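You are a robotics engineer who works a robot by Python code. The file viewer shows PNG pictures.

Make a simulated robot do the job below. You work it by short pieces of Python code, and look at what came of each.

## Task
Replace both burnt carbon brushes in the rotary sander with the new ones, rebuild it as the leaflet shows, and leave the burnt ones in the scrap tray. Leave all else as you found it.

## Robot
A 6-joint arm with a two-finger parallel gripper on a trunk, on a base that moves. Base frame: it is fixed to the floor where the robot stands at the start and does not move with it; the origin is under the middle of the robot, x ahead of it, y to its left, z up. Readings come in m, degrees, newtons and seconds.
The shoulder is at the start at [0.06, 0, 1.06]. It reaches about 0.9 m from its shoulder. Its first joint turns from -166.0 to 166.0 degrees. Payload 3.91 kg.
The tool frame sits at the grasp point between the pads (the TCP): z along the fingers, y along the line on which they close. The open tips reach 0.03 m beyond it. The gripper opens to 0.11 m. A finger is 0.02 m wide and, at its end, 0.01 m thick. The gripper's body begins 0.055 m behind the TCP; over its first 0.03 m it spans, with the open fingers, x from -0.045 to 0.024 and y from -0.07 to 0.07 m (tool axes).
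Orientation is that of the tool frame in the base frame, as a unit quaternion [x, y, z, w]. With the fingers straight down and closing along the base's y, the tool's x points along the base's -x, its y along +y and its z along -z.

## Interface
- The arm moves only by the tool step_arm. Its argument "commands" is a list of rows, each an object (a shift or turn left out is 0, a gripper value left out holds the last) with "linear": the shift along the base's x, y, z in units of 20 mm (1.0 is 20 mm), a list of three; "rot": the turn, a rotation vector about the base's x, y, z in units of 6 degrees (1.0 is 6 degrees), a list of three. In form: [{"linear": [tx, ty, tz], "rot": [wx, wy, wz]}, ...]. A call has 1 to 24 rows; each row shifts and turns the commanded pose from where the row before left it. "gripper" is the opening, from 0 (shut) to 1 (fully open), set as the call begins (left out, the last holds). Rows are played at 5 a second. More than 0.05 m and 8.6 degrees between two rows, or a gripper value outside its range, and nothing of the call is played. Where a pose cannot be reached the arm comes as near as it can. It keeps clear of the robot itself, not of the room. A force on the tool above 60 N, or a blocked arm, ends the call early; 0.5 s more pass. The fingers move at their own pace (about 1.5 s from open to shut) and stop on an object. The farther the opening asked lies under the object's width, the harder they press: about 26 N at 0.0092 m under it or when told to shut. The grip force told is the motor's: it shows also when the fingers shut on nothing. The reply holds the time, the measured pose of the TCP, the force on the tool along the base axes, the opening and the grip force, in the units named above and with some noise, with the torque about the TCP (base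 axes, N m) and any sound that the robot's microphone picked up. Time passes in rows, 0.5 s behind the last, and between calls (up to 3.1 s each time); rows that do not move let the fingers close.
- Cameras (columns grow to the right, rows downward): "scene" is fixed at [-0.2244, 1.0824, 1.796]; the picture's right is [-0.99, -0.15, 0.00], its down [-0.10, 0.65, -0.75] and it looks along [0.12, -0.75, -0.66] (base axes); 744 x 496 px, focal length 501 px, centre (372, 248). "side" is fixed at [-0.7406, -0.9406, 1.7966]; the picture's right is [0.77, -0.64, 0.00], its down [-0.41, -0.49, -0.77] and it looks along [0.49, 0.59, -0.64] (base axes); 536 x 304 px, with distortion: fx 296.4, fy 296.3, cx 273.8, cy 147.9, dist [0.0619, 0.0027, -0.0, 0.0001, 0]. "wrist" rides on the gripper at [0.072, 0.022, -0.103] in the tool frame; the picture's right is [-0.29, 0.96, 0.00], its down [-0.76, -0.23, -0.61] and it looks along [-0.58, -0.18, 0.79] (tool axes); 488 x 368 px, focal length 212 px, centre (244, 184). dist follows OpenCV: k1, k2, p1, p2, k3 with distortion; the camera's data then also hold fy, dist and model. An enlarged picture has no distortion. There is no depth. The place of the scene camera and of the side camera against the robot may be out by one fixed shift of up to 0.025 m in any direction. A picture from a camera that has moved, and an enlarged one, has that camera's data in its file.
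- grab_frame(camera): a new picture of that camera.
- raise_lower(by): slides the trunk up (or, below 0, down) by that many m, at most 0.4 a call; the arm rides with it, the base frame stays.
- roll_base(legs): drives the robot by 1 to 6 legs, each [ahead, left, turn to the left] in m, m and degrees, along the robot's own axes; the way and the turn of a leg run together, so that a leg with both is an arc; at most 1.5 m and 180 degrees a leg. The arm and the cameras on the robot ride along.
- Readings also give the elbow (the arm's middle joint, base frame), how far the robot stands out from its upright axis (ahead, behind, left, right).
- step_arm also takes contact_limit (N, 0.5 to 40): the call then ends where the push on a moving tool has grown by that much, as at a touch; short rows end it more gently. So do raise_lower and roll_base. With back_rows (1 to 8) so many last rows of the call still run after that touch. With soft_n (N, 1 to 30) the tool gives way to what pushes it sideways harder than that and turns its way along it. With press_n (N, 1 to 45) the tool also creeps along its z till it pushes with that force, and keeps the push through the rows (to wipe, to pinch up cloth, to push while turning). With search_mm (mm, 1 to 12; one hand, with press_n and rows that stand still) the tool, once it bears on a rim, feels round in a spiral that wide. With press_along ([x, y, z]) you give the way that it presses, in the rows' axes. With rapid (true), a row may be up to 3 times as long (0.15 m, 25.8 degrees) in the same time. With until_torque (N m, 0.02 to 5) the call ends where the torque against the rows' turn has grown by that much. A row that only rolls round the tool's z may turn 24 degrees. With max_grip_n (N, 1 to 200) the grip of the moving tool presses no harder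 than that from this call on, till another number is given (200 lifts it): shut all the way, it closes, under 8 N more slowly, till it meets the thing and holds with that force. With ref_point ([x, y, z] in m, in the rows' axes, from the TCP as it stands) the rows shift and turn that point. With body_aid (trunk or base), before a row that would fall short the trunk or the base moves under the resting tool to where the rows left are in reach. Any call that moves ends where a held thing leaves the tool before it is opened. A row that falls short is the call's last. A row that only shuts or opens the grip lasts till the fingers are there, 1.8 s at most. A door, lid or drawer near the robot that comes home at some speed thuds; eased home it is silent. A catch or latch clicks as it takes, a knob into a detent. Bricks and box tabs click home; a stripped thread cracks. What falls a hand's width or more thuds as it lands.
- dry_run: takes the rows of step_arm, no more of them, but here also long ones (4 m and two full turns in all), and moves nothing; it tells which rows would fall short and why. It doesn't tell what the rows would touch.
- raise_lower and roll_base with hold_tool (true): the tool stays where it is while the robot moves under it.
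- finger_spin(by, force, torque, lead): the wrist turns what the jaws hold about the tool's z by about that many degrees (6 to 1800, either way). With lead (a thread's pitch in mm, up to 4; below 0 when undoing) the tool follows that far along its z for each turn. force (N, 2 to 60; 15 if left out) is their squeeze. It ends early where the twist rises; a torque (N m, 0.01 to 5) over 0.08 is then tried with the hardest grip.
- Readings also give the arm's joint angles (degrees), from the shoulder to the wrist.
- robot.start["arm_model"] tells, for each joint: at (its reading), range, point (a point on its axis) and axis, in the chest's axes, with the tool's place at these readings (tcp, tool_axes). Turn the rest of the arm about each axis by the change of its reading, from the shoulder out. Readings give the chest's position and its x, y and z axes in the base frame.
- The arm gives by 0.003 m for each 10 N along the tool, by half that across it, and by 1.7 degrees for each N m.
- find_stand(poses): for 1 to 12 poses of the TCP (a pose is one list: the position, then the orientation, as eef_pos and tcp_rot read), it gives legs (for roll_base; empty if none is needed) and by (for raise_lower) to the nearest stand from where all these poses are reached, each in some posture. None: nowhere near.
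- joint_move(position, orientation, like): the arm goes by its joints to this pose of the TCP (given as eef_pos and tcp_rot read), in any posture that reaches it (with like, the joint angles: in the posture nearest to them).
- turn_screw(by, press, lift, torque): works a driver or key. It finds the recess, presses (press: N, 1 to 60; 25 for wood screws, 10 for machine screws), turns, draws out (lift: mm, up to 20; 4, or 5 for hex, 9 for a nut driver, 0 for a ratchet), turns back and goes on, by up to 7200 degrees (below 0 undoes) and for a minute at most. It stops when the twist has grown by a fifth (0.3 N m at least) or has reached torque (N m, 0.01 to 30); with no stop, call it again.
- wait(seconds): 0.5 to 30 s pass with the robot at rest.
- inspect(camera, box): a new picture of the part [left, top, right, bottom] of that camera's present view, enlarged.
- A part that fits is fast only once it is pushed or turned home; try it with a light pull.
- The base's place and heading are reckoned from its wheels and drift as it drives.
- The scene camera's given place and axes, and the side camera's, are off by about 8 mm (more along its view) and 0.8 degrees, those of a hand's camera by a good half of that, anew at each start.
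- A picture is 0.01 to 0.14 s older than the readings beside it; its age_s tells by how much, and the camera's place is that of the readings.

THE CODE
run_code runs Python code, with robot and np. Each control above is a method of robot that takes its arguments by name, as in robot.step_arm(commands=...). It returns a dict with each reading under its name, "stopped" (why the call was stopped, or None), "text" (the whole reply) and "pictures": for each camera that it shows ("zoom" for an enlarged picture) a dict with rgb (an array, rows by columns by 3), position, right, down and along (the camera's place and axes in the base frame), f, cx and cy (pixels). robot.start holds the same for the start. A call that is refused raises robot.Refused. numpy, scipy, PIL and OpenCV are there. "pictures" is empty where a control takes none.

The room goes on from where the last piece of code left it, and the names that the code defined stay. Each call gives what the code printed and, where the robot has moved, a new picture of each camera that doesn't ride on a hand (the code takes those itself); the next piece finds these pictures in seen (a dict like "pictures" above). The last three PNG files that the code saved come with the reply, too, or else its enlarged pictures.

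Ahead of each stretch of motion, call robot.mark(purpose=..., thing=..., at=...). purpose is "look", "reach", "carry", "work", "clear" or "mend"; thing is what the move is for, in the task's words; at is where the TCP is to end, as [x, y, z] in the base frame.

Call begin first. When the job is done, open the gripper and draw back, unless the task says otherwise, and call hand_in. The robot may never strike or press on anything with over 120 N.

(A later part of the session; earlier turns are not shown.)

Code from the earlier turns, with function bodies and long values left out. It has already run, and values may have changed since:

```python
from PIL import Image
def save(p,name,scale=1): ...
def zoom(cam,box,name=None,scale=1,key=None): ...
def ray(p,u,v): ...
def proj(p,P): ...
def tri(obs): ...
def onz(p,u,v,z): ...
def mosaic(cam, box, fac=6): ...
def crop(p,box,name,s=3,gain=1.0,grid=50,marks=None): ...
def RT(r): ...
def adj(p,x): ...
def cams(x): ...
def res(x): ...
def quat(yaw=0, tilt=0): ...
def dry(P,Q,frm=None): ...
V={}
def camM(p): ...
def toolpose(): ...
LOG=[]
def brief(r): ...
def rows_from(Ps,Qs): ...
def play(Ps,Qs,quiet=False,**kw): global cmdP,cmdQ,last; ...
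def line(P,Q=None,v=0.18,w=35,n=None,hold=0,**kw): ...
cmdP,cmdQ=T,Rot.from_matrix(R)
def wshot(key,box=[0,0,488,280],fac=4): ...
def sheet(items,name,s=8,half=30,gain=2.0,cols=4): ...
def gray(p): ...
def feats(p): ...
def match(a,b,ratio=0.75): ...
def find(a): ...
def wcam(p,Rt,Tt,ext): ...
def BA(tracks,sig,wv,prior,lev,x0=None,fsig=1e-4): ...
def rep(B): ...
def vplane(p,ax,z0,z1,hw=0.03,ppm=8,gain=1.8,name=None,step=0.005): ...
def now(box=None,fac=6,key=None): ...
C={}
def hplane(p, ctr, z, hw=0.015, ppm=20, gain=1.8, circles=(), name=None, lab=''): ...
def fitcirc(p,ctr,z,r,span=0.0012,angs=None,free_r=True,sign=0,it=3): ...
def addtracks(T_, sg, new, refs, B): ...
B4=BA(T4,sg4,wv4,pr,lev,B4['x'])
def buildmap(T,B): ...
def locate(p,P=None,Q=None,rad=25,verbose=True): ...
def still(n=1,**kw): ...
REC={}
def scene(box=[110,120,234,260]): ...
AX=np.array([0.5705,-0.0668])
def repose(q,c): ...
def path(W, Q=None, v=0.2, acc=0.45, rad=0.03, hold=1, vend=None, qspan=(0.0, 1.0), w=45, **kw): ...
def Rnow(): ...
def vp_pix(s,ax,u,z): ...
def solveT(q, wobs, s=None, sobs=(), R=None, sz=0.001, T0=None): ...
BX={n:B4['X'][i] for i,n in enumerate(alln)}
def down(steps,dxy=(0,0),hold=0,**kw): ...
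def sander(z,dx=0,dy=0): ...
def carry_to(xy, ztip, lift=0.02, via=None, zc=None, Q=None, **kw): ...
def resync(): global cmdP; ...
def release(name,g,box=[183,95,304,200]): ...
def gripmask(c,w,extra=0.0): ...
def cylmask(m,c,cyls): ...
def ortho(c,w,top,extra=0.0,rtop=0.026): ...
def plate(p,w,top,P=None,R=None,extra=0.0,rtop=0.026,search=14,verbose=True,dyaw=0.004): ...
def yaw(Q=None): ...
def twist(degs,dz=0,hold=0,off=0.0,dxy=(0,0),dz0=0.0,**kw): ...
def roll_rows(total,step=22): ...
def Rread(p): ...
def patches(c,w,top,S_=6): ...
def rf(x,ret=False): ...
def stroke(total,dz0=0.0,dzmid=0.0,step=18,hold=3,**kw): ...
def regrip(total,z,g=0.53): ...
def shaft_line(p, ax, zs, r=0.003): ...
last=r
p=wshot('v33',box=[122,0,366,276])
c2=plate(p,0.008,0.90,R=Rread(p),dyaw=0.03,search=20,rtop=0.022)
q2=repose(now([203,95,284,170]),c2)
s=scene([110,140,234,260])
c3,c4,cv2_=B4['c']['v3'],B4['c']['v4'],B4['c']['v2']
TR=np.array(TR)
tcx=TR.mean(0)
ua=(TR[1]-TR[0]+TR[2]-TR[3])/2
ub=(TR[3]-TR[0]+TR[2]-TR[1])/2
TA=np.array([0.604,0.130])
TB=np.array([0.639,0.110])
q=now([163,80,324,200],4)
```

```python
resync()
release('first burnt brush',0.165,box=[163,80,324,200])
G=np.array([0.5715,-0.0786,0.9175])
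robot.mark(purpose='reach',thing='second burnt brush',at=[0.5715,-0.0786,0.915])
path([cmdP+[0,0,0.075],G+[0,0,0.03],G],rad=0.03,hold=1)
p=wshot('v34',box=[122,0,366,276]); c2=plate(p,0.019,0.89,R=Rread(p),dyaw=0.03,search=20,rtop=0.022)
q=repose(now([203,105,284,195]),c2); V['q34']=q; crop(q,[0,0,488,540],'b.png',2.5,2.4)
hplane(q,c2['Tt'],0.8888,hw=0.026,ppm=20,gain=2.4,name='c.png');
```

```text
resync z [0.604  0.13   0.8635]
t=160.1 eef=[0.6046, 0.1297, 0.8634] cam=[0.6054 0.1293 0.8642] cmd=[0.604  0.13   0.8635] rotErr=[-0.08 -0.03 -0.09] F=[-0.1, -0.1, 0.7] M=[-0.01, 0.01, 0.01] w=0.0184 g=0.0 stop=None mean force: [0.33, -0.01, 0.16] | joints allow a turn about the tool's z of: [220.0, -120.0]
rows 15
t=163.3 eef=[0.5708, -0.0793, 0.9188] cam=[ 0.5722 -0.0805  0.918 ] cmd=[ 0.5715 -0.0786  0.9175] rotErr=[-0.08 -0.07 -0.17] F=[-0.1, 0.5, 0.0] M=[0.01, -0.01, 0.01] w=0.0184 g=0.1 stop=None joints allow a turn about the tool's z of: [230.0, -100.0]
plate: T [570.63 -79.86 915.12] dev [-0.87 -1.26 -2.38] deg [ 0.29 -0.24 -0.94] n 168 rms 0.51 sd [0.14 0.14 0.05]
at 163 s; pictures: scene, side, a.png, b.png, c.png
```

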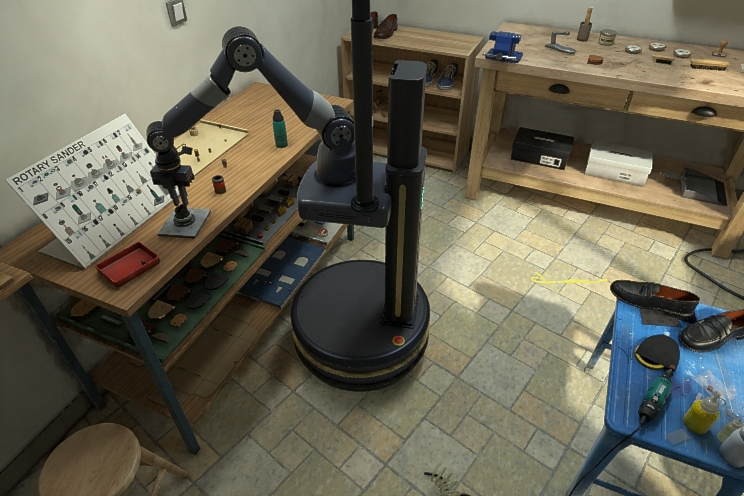

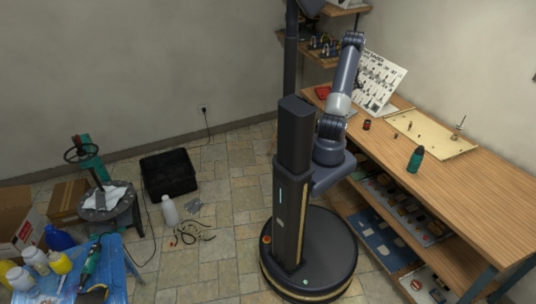

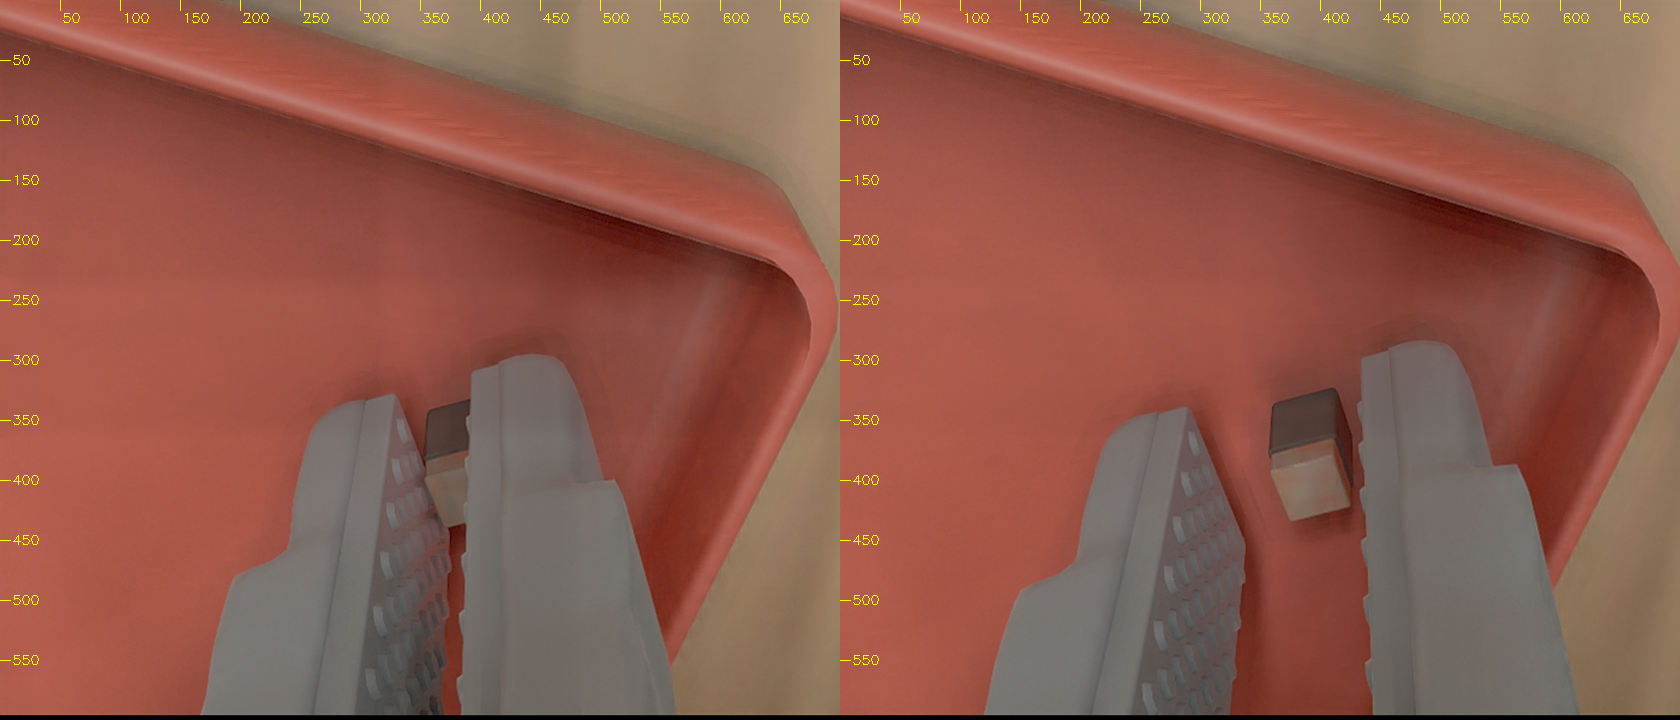

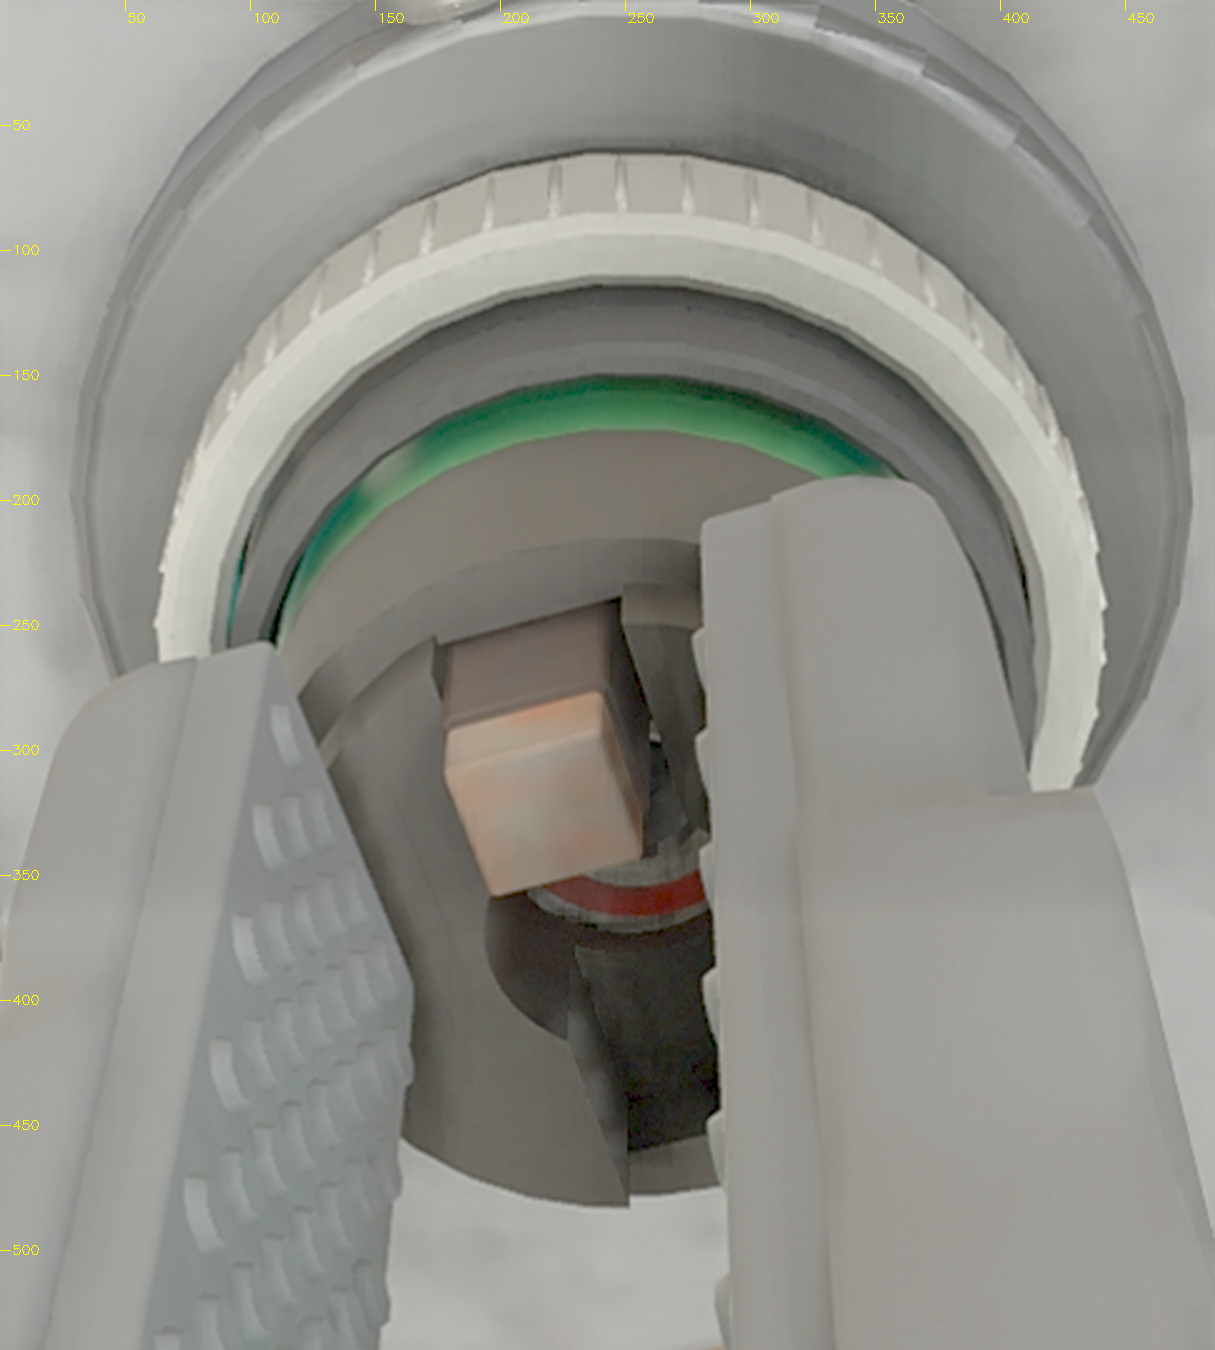

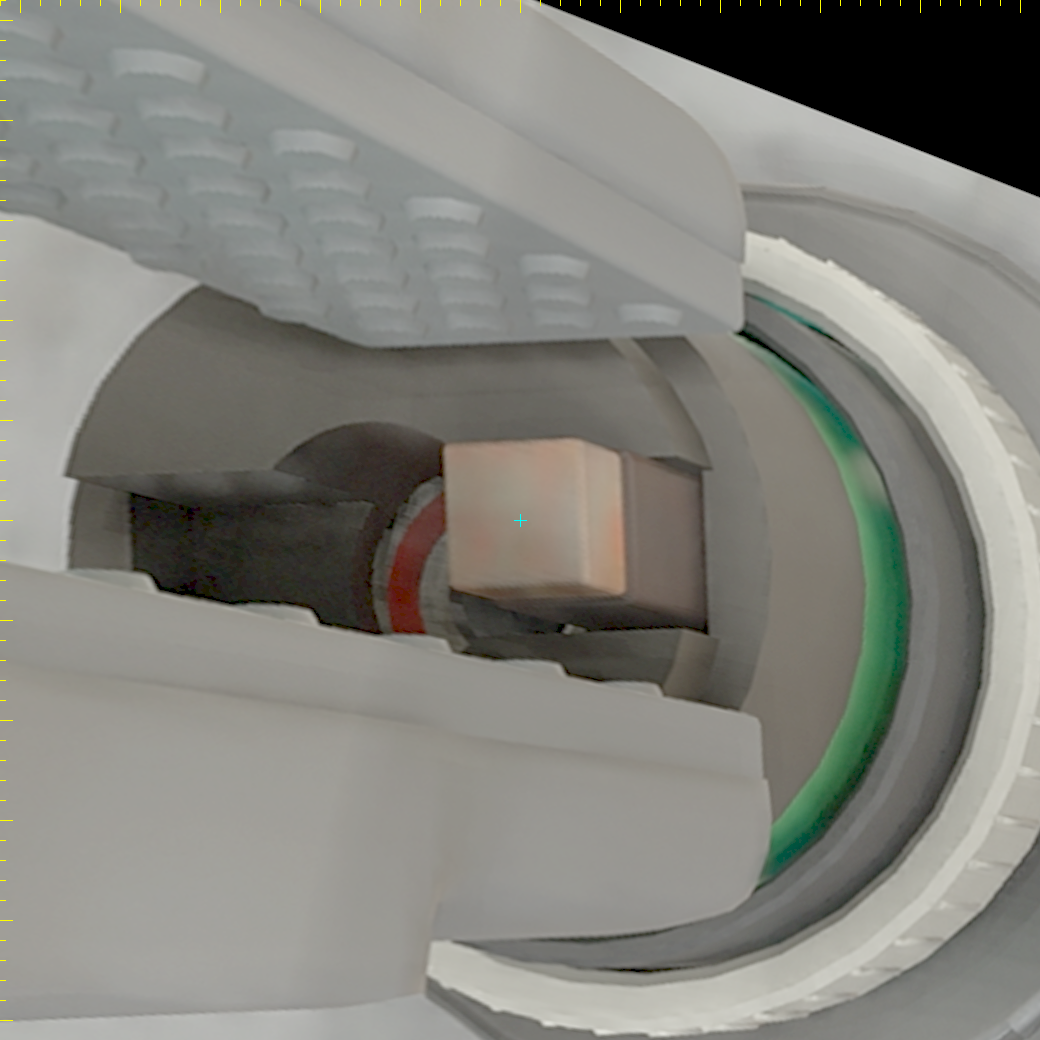

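```python
import inspect as _i
for L_ in LOG[-14:]: print({k:(np.round(v,4) if isinstance(v,(np.ndarray,float)) else v) for k,v in L_.items() if k not in ('R','q','joints')})
print(last['text'])
q=now([163,80,324,200],5)
crop(q,[0,0,805,600],'a.png',1.3,1.8)
crop(REC['A']['img'],[0,0,2000,2000],'b.png',1.0,1.8)
crop(REC['A_up']['img'],[0,0,2000,2000],'c.png',1.0,1.8)
```

```text
{'eef': array([ 0.5696, -0.0669,  0.9483]), 'T': array([ 0.5695, -0.0688,  0.948 ]), 'cmd': array([ 0.5694, -0.0675,  0.948 ]), 'cq': Rotation.from_matrix(array([[-1.,  0.,  0.],
                            [ 0.,  1.,  0.],
                            [ 0.,  0., -1.]])), 'F': [-0.5, 0.9, -1.6], 'j': [-31.0, 44.4, 0.0, 74.0, 0.1, 61.8, 29.8], 't': np.float64(139.7)}
{'eef': array([ 0.5704, -0.0696,  0.9693]), 'T': array([ 0.5692, -0.0687,  0.969 ]), 'cmd': array([ 0.5694, -0.0675,  0.97  ]), 'cq': Rotation.from_matrix(array([[-1.,  0.,  0.],
                            [ 0.,  1.,  0.],
                            [ 0.,  0., -1.]])), 'F': [0.5, -0.2, -1.4], 'j': [-30.8, 42.5, 0.0, 73.2, 0.1, 64.4, 29.7], 't': np.float64(140.6)}
{'eef': array([ 0.5302, -0.2623,  0.8824]), 'T': array([ 0.5312, -0.2627,  0.8824]), 'cmd': array([ 0.53 , -0.26 ,  0.882]), 'cq': Rotation.from_matrix(array([[-1.,  0.,  0.],
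                            [ 0.,  1.,  0.],
                            [ 0.,  0., -1.]])), 'F': [0.4, 0.6, -2.4], 'j': [-9.8, 39.8, 0.0, 98.3, 0.0, 42.3, 8.7], 't': np.float64(143.1)}
{'eef': array([ 0.5308, -0.261 ,  0.8771]), 'T': array([ 0.5302, -0.2625,  0.8772]), 'cmd': array([ 0.53  , -0.26  ,  0.8733]), 'cq': Rotation.from_matrix(array([[-1.,  0.,  0.],
                            [ 0.,  1.,  0.],
                            [ 0.,  0., -1.]])), 'F': [-0.1, 0.2, -0.9], 'j': [-9.9, 40.5, 0.0, 98.6, 0.1, 41.2, 8.7], 't': np.float64(145.2)}
{'eef': array([ 0.5305, -0.2613,  0.877 ]), 'T': array([ 0.5299, -0.2627,  0.877 ]), 'cmd': array([ 0.53  , -0.26  ,  0.8767]), 'cq': Rotation.from_matrix(array([[-1.,  0.,  0.],
                            [ 0.,  1.,  0.],
                            [ 0.,  0., -1.]])), 'F': [0.8, 0.3, -0.1], 'j': [-9.9, 40.5, 0.0, 98.6, 0.0, 41.2, 8.8], 't': np.float64(145.9)}
{'eef': array([ 0.5685, -0.0559,  0.9344]), 'T': array([ 0.5684, -0.057 ,  0.9353]), 'cmd': array([ 0.569 , -0.0565,  0.935 ]), 'cq': Rotation.from_matrix(array([[ 0.0436, -0.999 ,  0.    ],
                            [-0.999 , -0.0436,  0.    ],
                            [-0.    ,  0.    , -1.    ]])), 'F': [-1.1, -0.2, 1.2], 'j': [-32.3, 46.1, 0.0, 73.6, -0.1, 60.3, -61.2], 't': np.float64(150.0)}
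{'eef': array([ 0.5709, -0.0589,  0.9156]), 'T': array([ 0.5697, -0.0608,  0.9154]), 'cmd': array([ 0.5708, -0.0581,  0.9154]), 'cq': Rotation.from_matrix(array([[ 0.0558, -0.9984,  0.    ],
                            [-0.9984, -0.0558,  0.    ],
                            [-0.    ,  0.    , -1.    ]])), 'F': [0.4, 0.2, -0.8], 'j': [-31.8, 48.0, 0.0, 74.1, -0.2, 58.2, -62.1], 't': np.float64(151.3)}
{'eef': array([ 0.5709, -0.0588,  0.9158]), 'T': array([ 0.5697, -0.0608,  0.9155]), 'cmd': array([ 0.5708, -0.0581,  0.9154]), 'cq': Rotation.from_matrix(array([[ 0.0558, -0.9984,  0.    ],
                            [-0.9984, -0.0558,  0.    ],
                            [-0.    ,  0.    , -1.    ]])), 'F': [0.8, 0.2, -0.3], 'j': [-31.8, 48.0, 0.0, 74.1, -0.2, 58.2, -62.1], 't': np.float64(152.3)}
{'eef': array([ 0.5705, -0.0577,  0.9155]), 'T': array([ 0.5703, -0.0581,  0.9145]), 'cmd': array([ 0.5704, -0.0567,  0.9151]), 'cq': Rotation.from_matrix(array([[ 0.0558, -0.9984,  0.    ],
                            [-0.9984, -0.0558,  0.    ],
                            [-0.    ,  0.    , -1.    ]])), 'F': [0.1, 0.6, 0.3], 'j': [-31.9, 48.2, 0.0, 73.7, -0.2, 58.4, -61.9], 't': np.float64(153.4)}
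{'eef': array([ 0.5707, -0.058 ,  0.9276]), 'T': array([ 0.57  , -0.0586,  0.9283]), 'cmd': array([ 0.5704, -0.0567,  0.9291]), 'cq': Rotation.from_matrix(array([[ 0.0558, -0.9984,  0.    ],
                            [-0.9984, -0.0558,  0.    ],
                            [-0.    ,  0.    , -1.    ]])), 'F': [-0.4, 0.2, -0.6], 'j': [-32.0, 46.9, 0.0, 73.5, -0.2, 59.9, -61.9], 't': np.float64(155.4)}
{'eef': array([0.6051, 0.129 , 0.868 ]), 'T': array([0.605 , 0.1293, 0.8679]), 'cmd': array([0.604, 0.13 , 0.868]), 'cq': Rotation.from_matrix(array([[ 0.0558, -0.9984,  0.    ],
                            [-0.9984, -0.0558,  0.    ],
                            [-0.    ,  0.    , -1.    ]])), 'F': [0.8, -0.1, 0.0], 'j': [-44.4, 74.2, 0.0, 30.2, -0.1, 75.5, -49.6], 't': np.float64(157.9)}
{'eef': array([0.605 , 0.1299, 0.8649]), 'T': array([0.6049, 0.1287, 0.863 ]), 'cmd': array([0.604 , 0.13  , 0.8583]), 'cq': Rotation.from_matrix(array([[ 0.0558, -0.9984,  0.    ],
                            [-0.9984, -0.0558,  0.    ],
                            [-0.    ,  0.    , -1.    ]])), 'F': [-0.6, 0.5, 0.5], 'j': [-44.4, 74.6, 0.0, 30.2, -0.1, 75.1, -49.6], 't': np.float64(159.5)}
{'eef': array([0.6046, 0.1297, 0.8634]), 'T': array([0.6054, 0.1293, 0.8642]), 'cmd': array([0.604 , 0.13  , 0.8635]), 'cq': Rotation.from_matrix(array([[ 0.0558, -0.9984,  0.    ],
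                            [-0.9984, -0.0558,  0.    ],
                            [-0.    ,  0.    , -1.    ]])), 'F': [-0.1, -0.1, 0.7], 'j': [-44.4, 75.0, 0.0, 29.5, -0.1, 75.6, -49.6], 't': np.float64(160.1)}
{'eef': array([ 0.5708, -0.0793,  0.9188]), 'T': array([ 0.5722, -0.0805,  0.918 ]), 'cmd': array([ 0.5715, -0.0786,  0.9175]), 'cq': Rotation.from_matrix(array([[ 0.0558, -0.9984,  0.    ],
                            [-0.9984, -0.0558,  0.    ],
                            [-0.    ,  0.    , -1.    ]])), 'F': [-0.1, 0.5, 0.0], 'j': [-29.8, 46.6, 0.0, 76.4, -0.1, 57.1, -64.2], 't': np.float64(163.3)}
time: 163.3
eef_pos: [0.5708, -0.0793, 0.9188]
tcp_rot: [0.725, -0.689, 0.001, 0.002]
ft_force: [-0.1, 0.5, 0.0]
ft_torque: [0.01, -0.01, 0.01]
width: 0.0184
grasp_force: 0.1
joint angles: [-29.8, 46.6, 0.0, 76.4, -0.1, 57.1, -64.2]
elbow: [0.3376, -0.2084, 1.3319]
joints allow a turn about the tool's z of: [230.0, -100.0]
trunk travel left (down, up): [-0.5, 0.09]
robot x, y, heading: [0.0632, -0.3259, -1.0]
stands out: [0.56, 0.296, 0.308, 0.296]
chest position: [0.0654, -0.3232, 1.0586]
chest axes: [[0.9999, -0.017, -0.0008], [0.017, 0.9999, -0.0011], [0.0008, 0.0011, 1.0]]
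at 163 s; pictures: a.png, b.png, c.png
```

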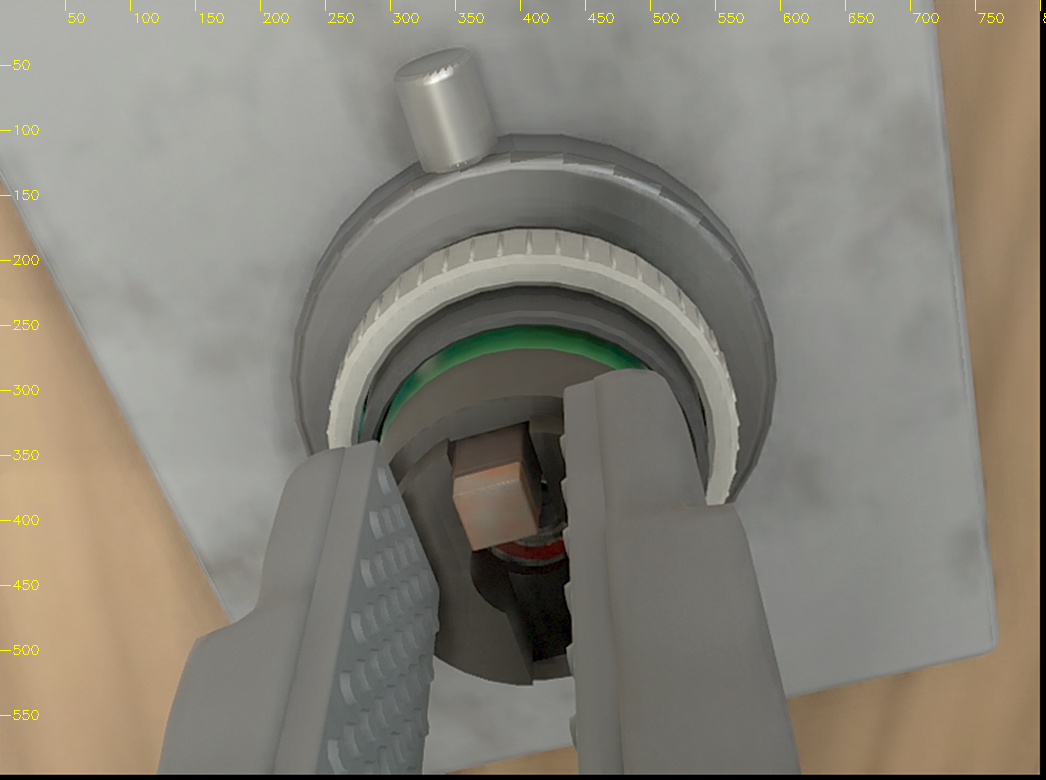

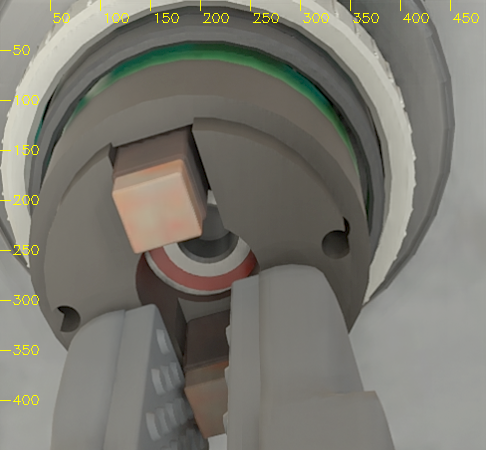

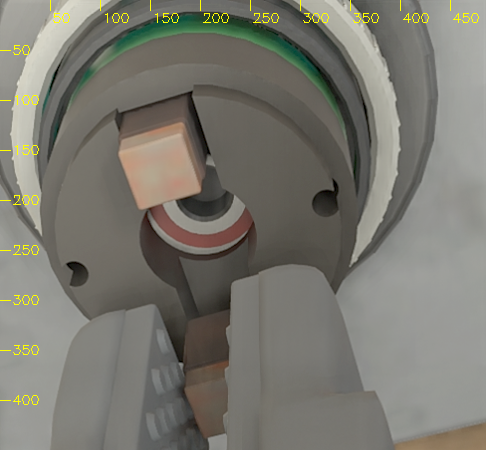

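```python
robot.mark(purpose='reach',thing='second burnt brush',at=[0.5716,-0.0785,0.9152])
line([0.5716,-0.0785,0.9152],n=1,contact_limit=4)
still(1,gripper=0.0,max_grip_n=20)
box=[163,80,324,200]
p=wshot('v35',[0,0,488,280],4)
c=plate(p,0.0075,0.889,R=Rread(p),dyaw=0.03,search=20,rtop=0.022)
q=repose(now(box,6),c)
REC['B']=dict(cmd=cmdP.copy(),Q=cmdQ,Tp=c['Tt'],Rp=c['Rt'],img=q)
robot.mark(purpose='work',thing='second burnt brush',at=[0.5716,-0.0785,0.9292])
down([-2,-4,-5,-3],contact_limit=8)
p=wshot('v36',[0,0,488,280],4)
c=plate(p,0.0075,0.889,R=Rread(p),dyaw=0.03,search=20,rtop=0.022)
q2=repose(now(box,6),c)
REC['B_up']=dict(cmd=cmdP.copy(),Q=cmdQ,Tp=c['Tt'],Rp=c['Rt'],img=q2,s=scene())
crop(q,[0,0,966,720],'a.png',1.1,1.8);crop(q2,[0,0,966,720],'b.png',1.1,1.8)
vplane(REC['B_up']['s'],(0.5705,-0.0675),0.86,0.93,0.03,12,name='c.png')
```

```text
t=164.0 eef=[0.5696, -0.0784, 0.9159] cam=[ 0.571  -0.0796  0.9149] cmd=[ 0.5716 -0.0785  0.9152] rotErr=[-0.23 -0.03 -0.11] F=[0.3, 0.1, -0.2] M=[-0.01, 0.03, -0.01] w=0.0184 g=0.0 stop=None joints allow a turn about the tool's z of: [230.0, -100.0]
t=164.9 eef=[0.5701, -0.0787, 0.9162] cam=[ 0.5723 -0.0787  0.9158] cmd=[ 0.5716 -0.0785  0.9152] rotErr=[-0.33  0.06 -0.16] F=[-0.1, -0.3, -0.3] M=[-0.01, 0.02, -0.01] w=0.0074 g=19.7 stop=None mean force: [-0.04, -0.25, -0.27] | joints allow a turn about the tool's z of: [230.0, -100.0]
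plate: T [570.35 -79.5  913.11] dev [-1.25 -1.   -2.09] deg [ 0.52 -0.58 -1.03] n 174 rms 0.51 sd [0.13 0.12 0.05]
t=166.1 eef=[0.5717, -0.0794, 0.931] cam=[ 0.5711 -0.0806  0.9301] cmd=[ 0.5716 -0.0785  0.9292] rotErr=[-0.32  0.09 -0.11] F=[0.2, 1.1, 0.8] M=[-0.03, -0.03, -0.04] w=0.0074 g=19.3 stop=None joints allow a turn about the tool's z of: [230.0, -100.0]
plate: T [570.03 -79.73 928.14] dev [-1.57 -1.23 -1.06] deg [ 0.17 -0.38 -1.1 ] n 166 rms 0.49 sd [0.17 0.15 0.06]
at 166 s; pictures: scene, side, a.png, b.png, c.png
```

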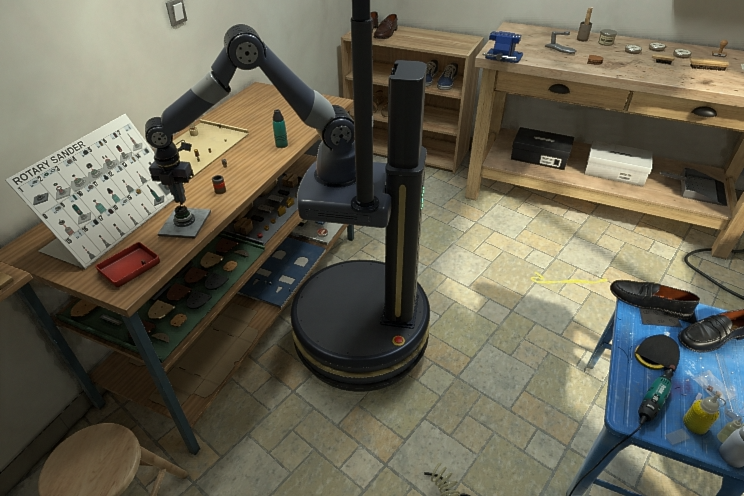

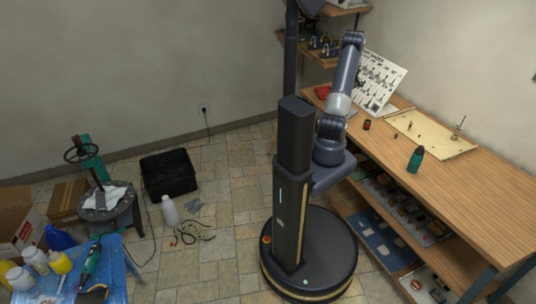

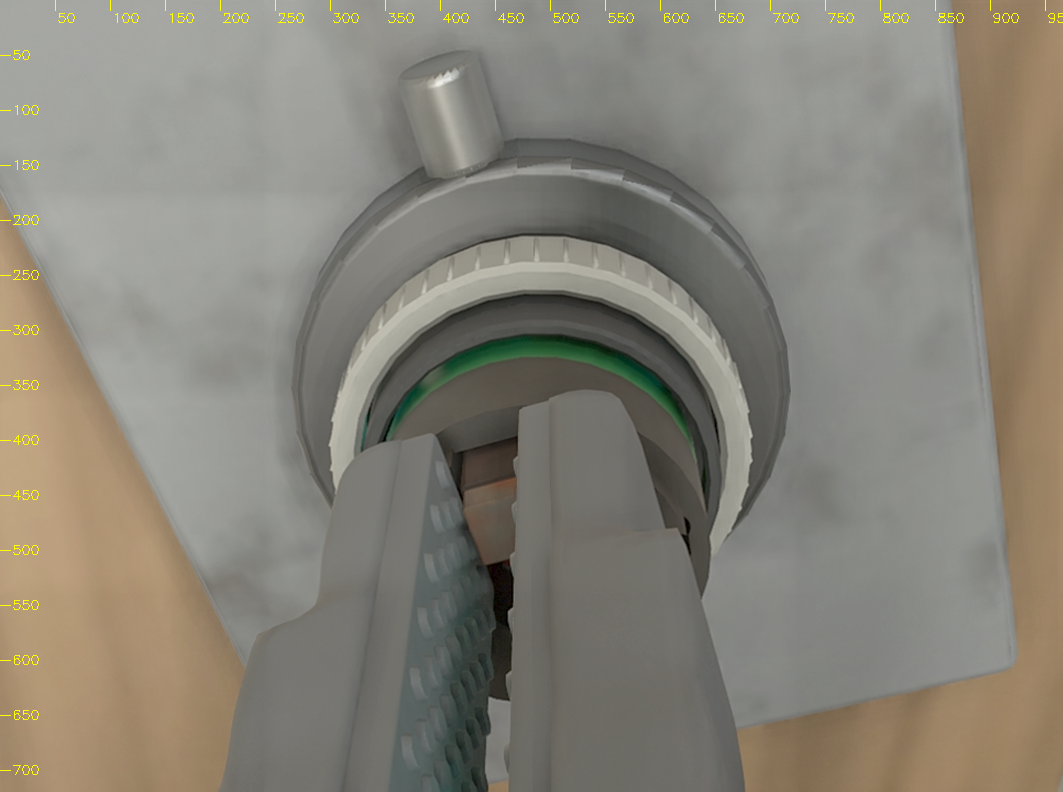

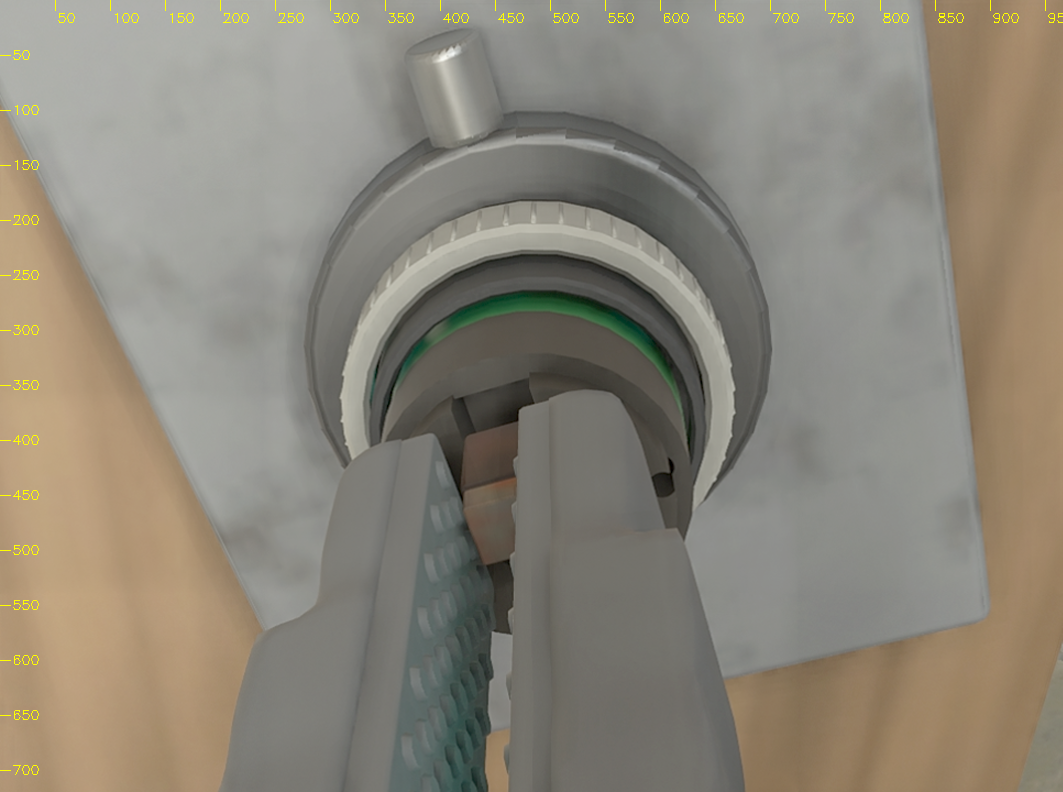

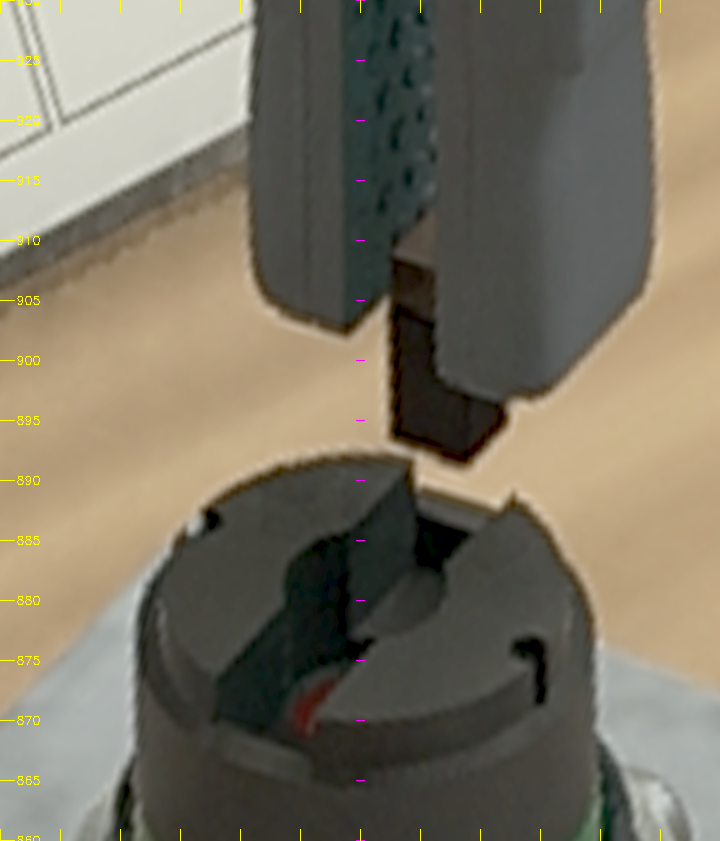

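```python
W=[[0.5716,-0.0785,0.942],[TB[0],TB[1],0.915],[TB[0],TB[1],0.868]]
Ps,Qs=path(W,v=0.22,rad=[0.012,0.035],plan=True)
print(len(Ps)); print(np.round(np.array(Ps),4))
r=robot.dry_run(commands=rows_from(Ps,Qs)); print(r['text'])
s=scene([85,230,170,295]); crop(s,[0,0,2000,2000],'a.png',1.8,1.6,marks=[proj(s,np.r_[TB,0.823]),proj(s,np.r_[TA,0.823])])
```

```text
12
[[ 0.5722 -0.0768  0.9354]
 [ 0.5759 -0.0666  0.9394]
 [ 0.5844 -0.0428  0.9369]
 [ 0.5973 -0.0067  0.9317]
 [ 0.6098  0.0285  0.9267]
 [ 0.6204  0.0579  0.9225]
 [ 0.6288  0.0815  0.9189]
 [ 0.6347  0.0981  0.9112]
 [ 0.6381  0.1074  0.8974]
 [ 0.639   0.11    0.8817]
 [ 0.639   0.11    0.8718]
 [ 0.639   0.11    0.868 ]]
every row is in reach
at 166 s; pictures: scene, side, a.png
```

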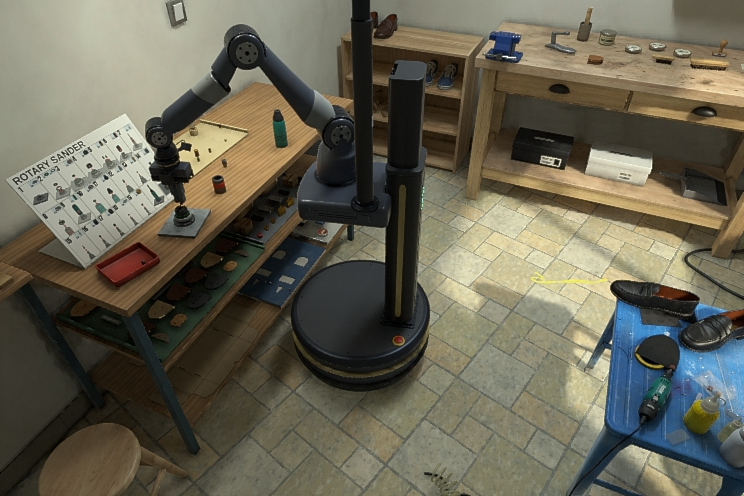

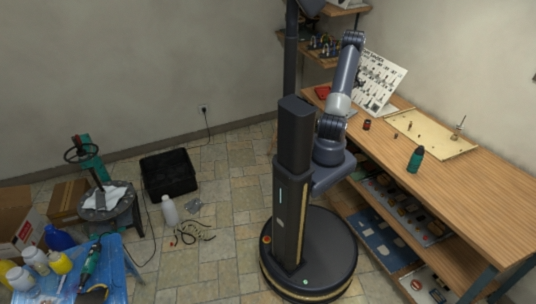

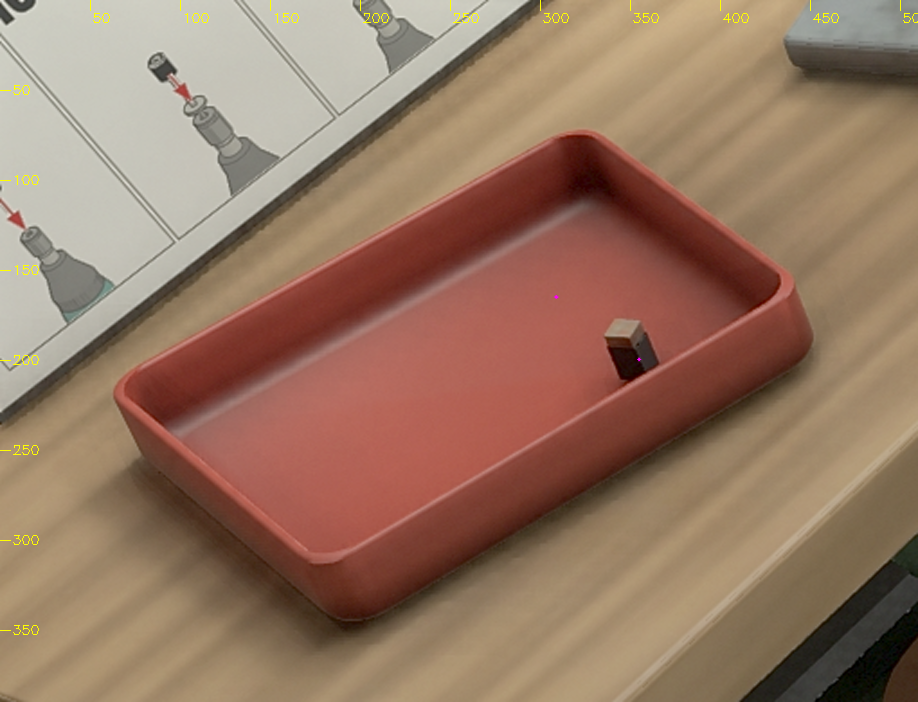

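```python
robot.mark(purpose='carry',thing='second burnt brush',at=[float(TB[0]),float(TB[1]),0.8638])
path(W,v=0.22,rad=[0.012,0.035],hold=0)
r=down([2,1.5,1.2],contact_limit=2.5,hold=0)
if r['stopped']: resync()
q=now([163,80,324,200],5); crop(q,[0,0,805,600],'b.png',1.2,1.8)
s=scene([85,230,170,295]); crop(s,[0,0,2000,2000],'c.png',1.8,1.6)
```

```text
rows 12
t=168.8 eef=[0.6389, 0.1103, 0.8681] cam=[0.6391 0.1088 0.8673] cmd=[0.639 0.11  0.868] rotErr=[-0.3   0.07 -0.12] F=[-0.9, 0.0, 0.1] M=[0.01, 0.02, -0.03] w=0.0074 g=19.2 stop=None joints allow a turn about the tool's z of: [220.0, -120.0]
t=170.2 eef=[0.6395, 0.1093, 0.8655] cam=[0.6395 0.1091 0.864 ] cmd=[0.639  0.11   0.8633] rotErr=[-0.23  0.07 -0.13] F=[0.8, 1.0, -0.5] M=[0.05, 0.01, -0.01] w=0.0074 g=19.3 stop=stopped in row 3: the force on the tool changed by as much as was asked; the commanded pose now lies on the row's line, as far along as the tool got joints allow a turn about the tool's z of: [220.0, -120.0] | stopped in row 3: the force on the tool changed by as much as was asked; the commanded pose now lies on the row's line, as far along as the tool got
resync z [0.639  0.11   0.8643]
at 170 s; pictures: scene, side, b.png, c.png
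```

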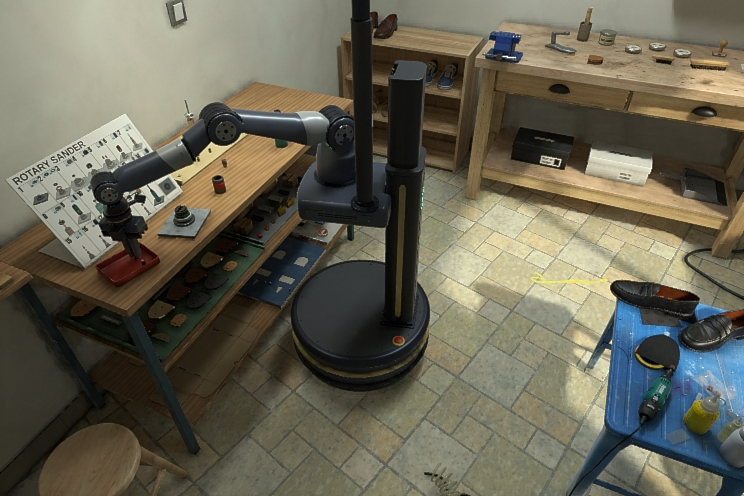

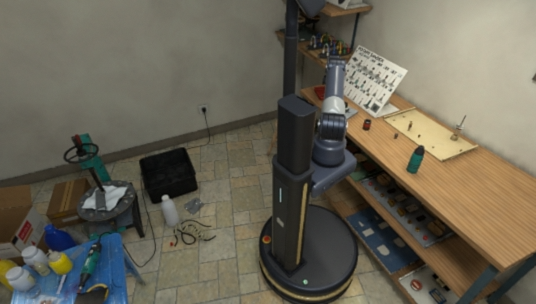

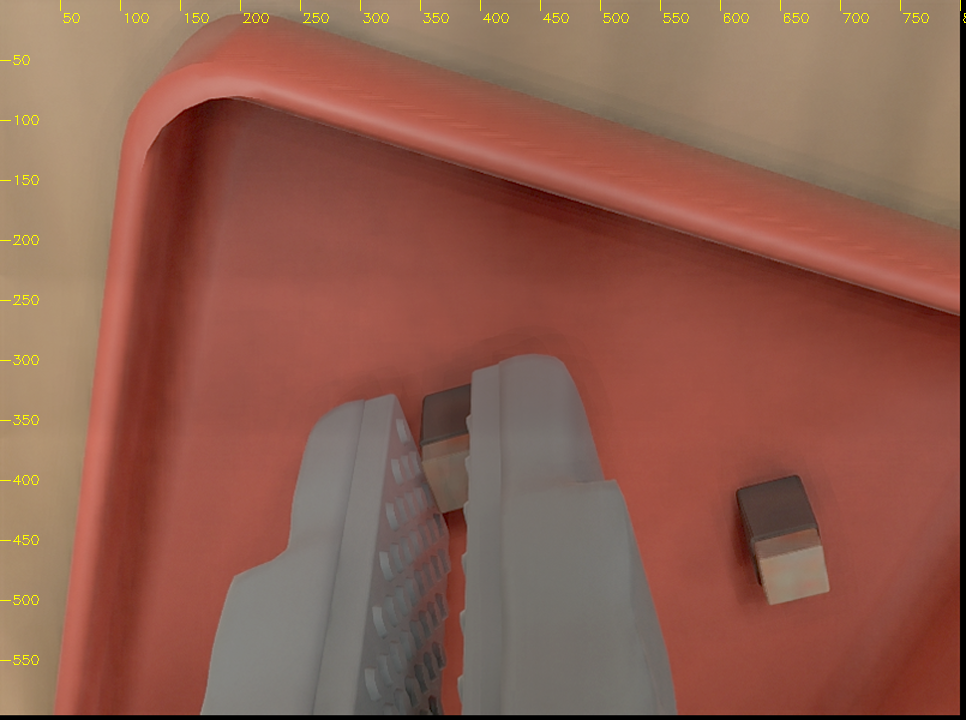

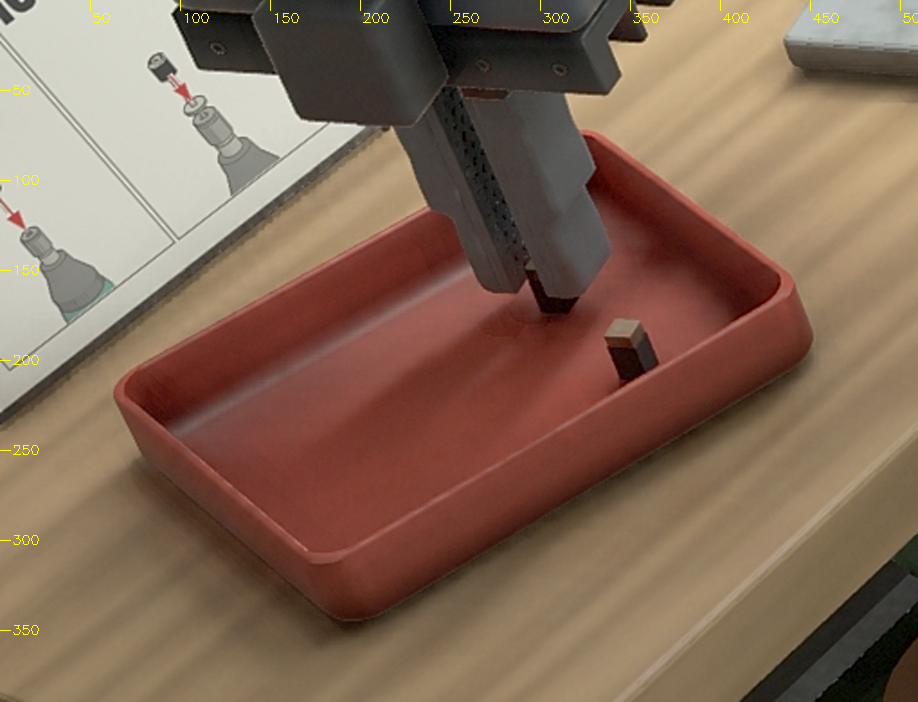

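```python
release('second burnt brush',0.165,[163,80,324,200])
print(list(B4.keys()), list(C.keys()))
items=[]
cams={}
for k,c in (B4['c'].items() if isinstance(B4['c'],dict) else enumerate(B4['c'])):
    cams['B'+str(k)]=c
for k,c in C.items(): cams['C'+k]=c
for k,c in cams.items():
    for b in ('b1','b2'):
        d=BX[b]-c['position']; 
        if d@c['along']<0.02: continue
        uv=proj(c,BX[b]); H_,W_=c['rgb'].shape[:2]
        if 0<uv[0]<W_ and 0<uv[1]<H_: print(k,b,np.round(uv),'px/mm',round(c['f']/(d@c['along'])/1000,2),'dir',np.round(d/np.linalg.norm(d),2))
```

```text
t=170.8 eef=[0.6396, 0.109, 0.8652] cam=[0.6397 0.1087 0.8638] cmd=[0.639  0.11   0.8643] rotErr=[-0.3   0.13 -0.13] F=[0.4, -1.6, 0.7] M=[0.0, -0.01, -0.02] w=0.0184 g=0.0 stop=None mean force: [0.13, 0.24, 0.41] | joints allow a turn about the tool's z of: [220.0, -120.0]
['x', 'ext', 'sc', 'fg', 'c', 'tp', 'X', 'err', 'cost', 'm', 'sd', 'fr'] ['v4', 'q8', 'q9', 'q10']
Bw0 b1 [323. 499.] px/mm 1.19 dir [ 0.43 -0.59 -0.68]
Bw0 b2 [162. 578.] px/mm 1.1 dir [ 0.41 -0.71 -0.58]
Bv1 b1 [909. 617.] px/mm 1.38 dir [ 0.44 -0.23 -0.87]
Bv1 b2 [697. 724.] px/mm 1.26 dir [ 0.45 -0.48 -0.76]
Bv2 b1 [540. 680.] px/mm 1.59 dir [ 0.34 -0.58 -0.74]
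Bv2 b2 [331. 791.] px/mm 1.43 dir [ 0.33 -0.73 -0.6 ]
Bv3 b1 [286. 736.] px/mm 1.76 dir [ 0.27 -0.74 -0.61]
Bv3 b2 [ 85. 852.] px/mm 1.57 dir [ 0.26 -0.84 -0.48]
Bv4 b1 [229. 788.] px/mm 1.95 dir [ 0.28 -0.78 -0.56]
Bv4 b2 [ 16. 909.] px/mm 1.72 dir [ 0.27 -0.86 -0.43]
Bsall b1 [1256.  442.] px/mm 1.57 dir [ 0.43 -0.77 -0.47]
Bsall b2 [1316.  297.] px/mm 1.45 dir [ 0.42 -0.8  -0.43]
Bs2 b1 [476. 772.] px/mm 1.57 dir [ 0.43 -0.77 -0.47]
Bs2 b2 [536. 627.] px/mm 1.45 dir [ 0.42 -0.8  -0.43]
Bs3 b1 [596. 532.] px/mm 1.57 dir [ 0.43 -0.77 -0.47]
Bs3 b2 [656. 387.] px/mm 1.45 dir [ 0.42 -0.8  -0.43]
at 171 s; pictures: scene, side, a.png
```

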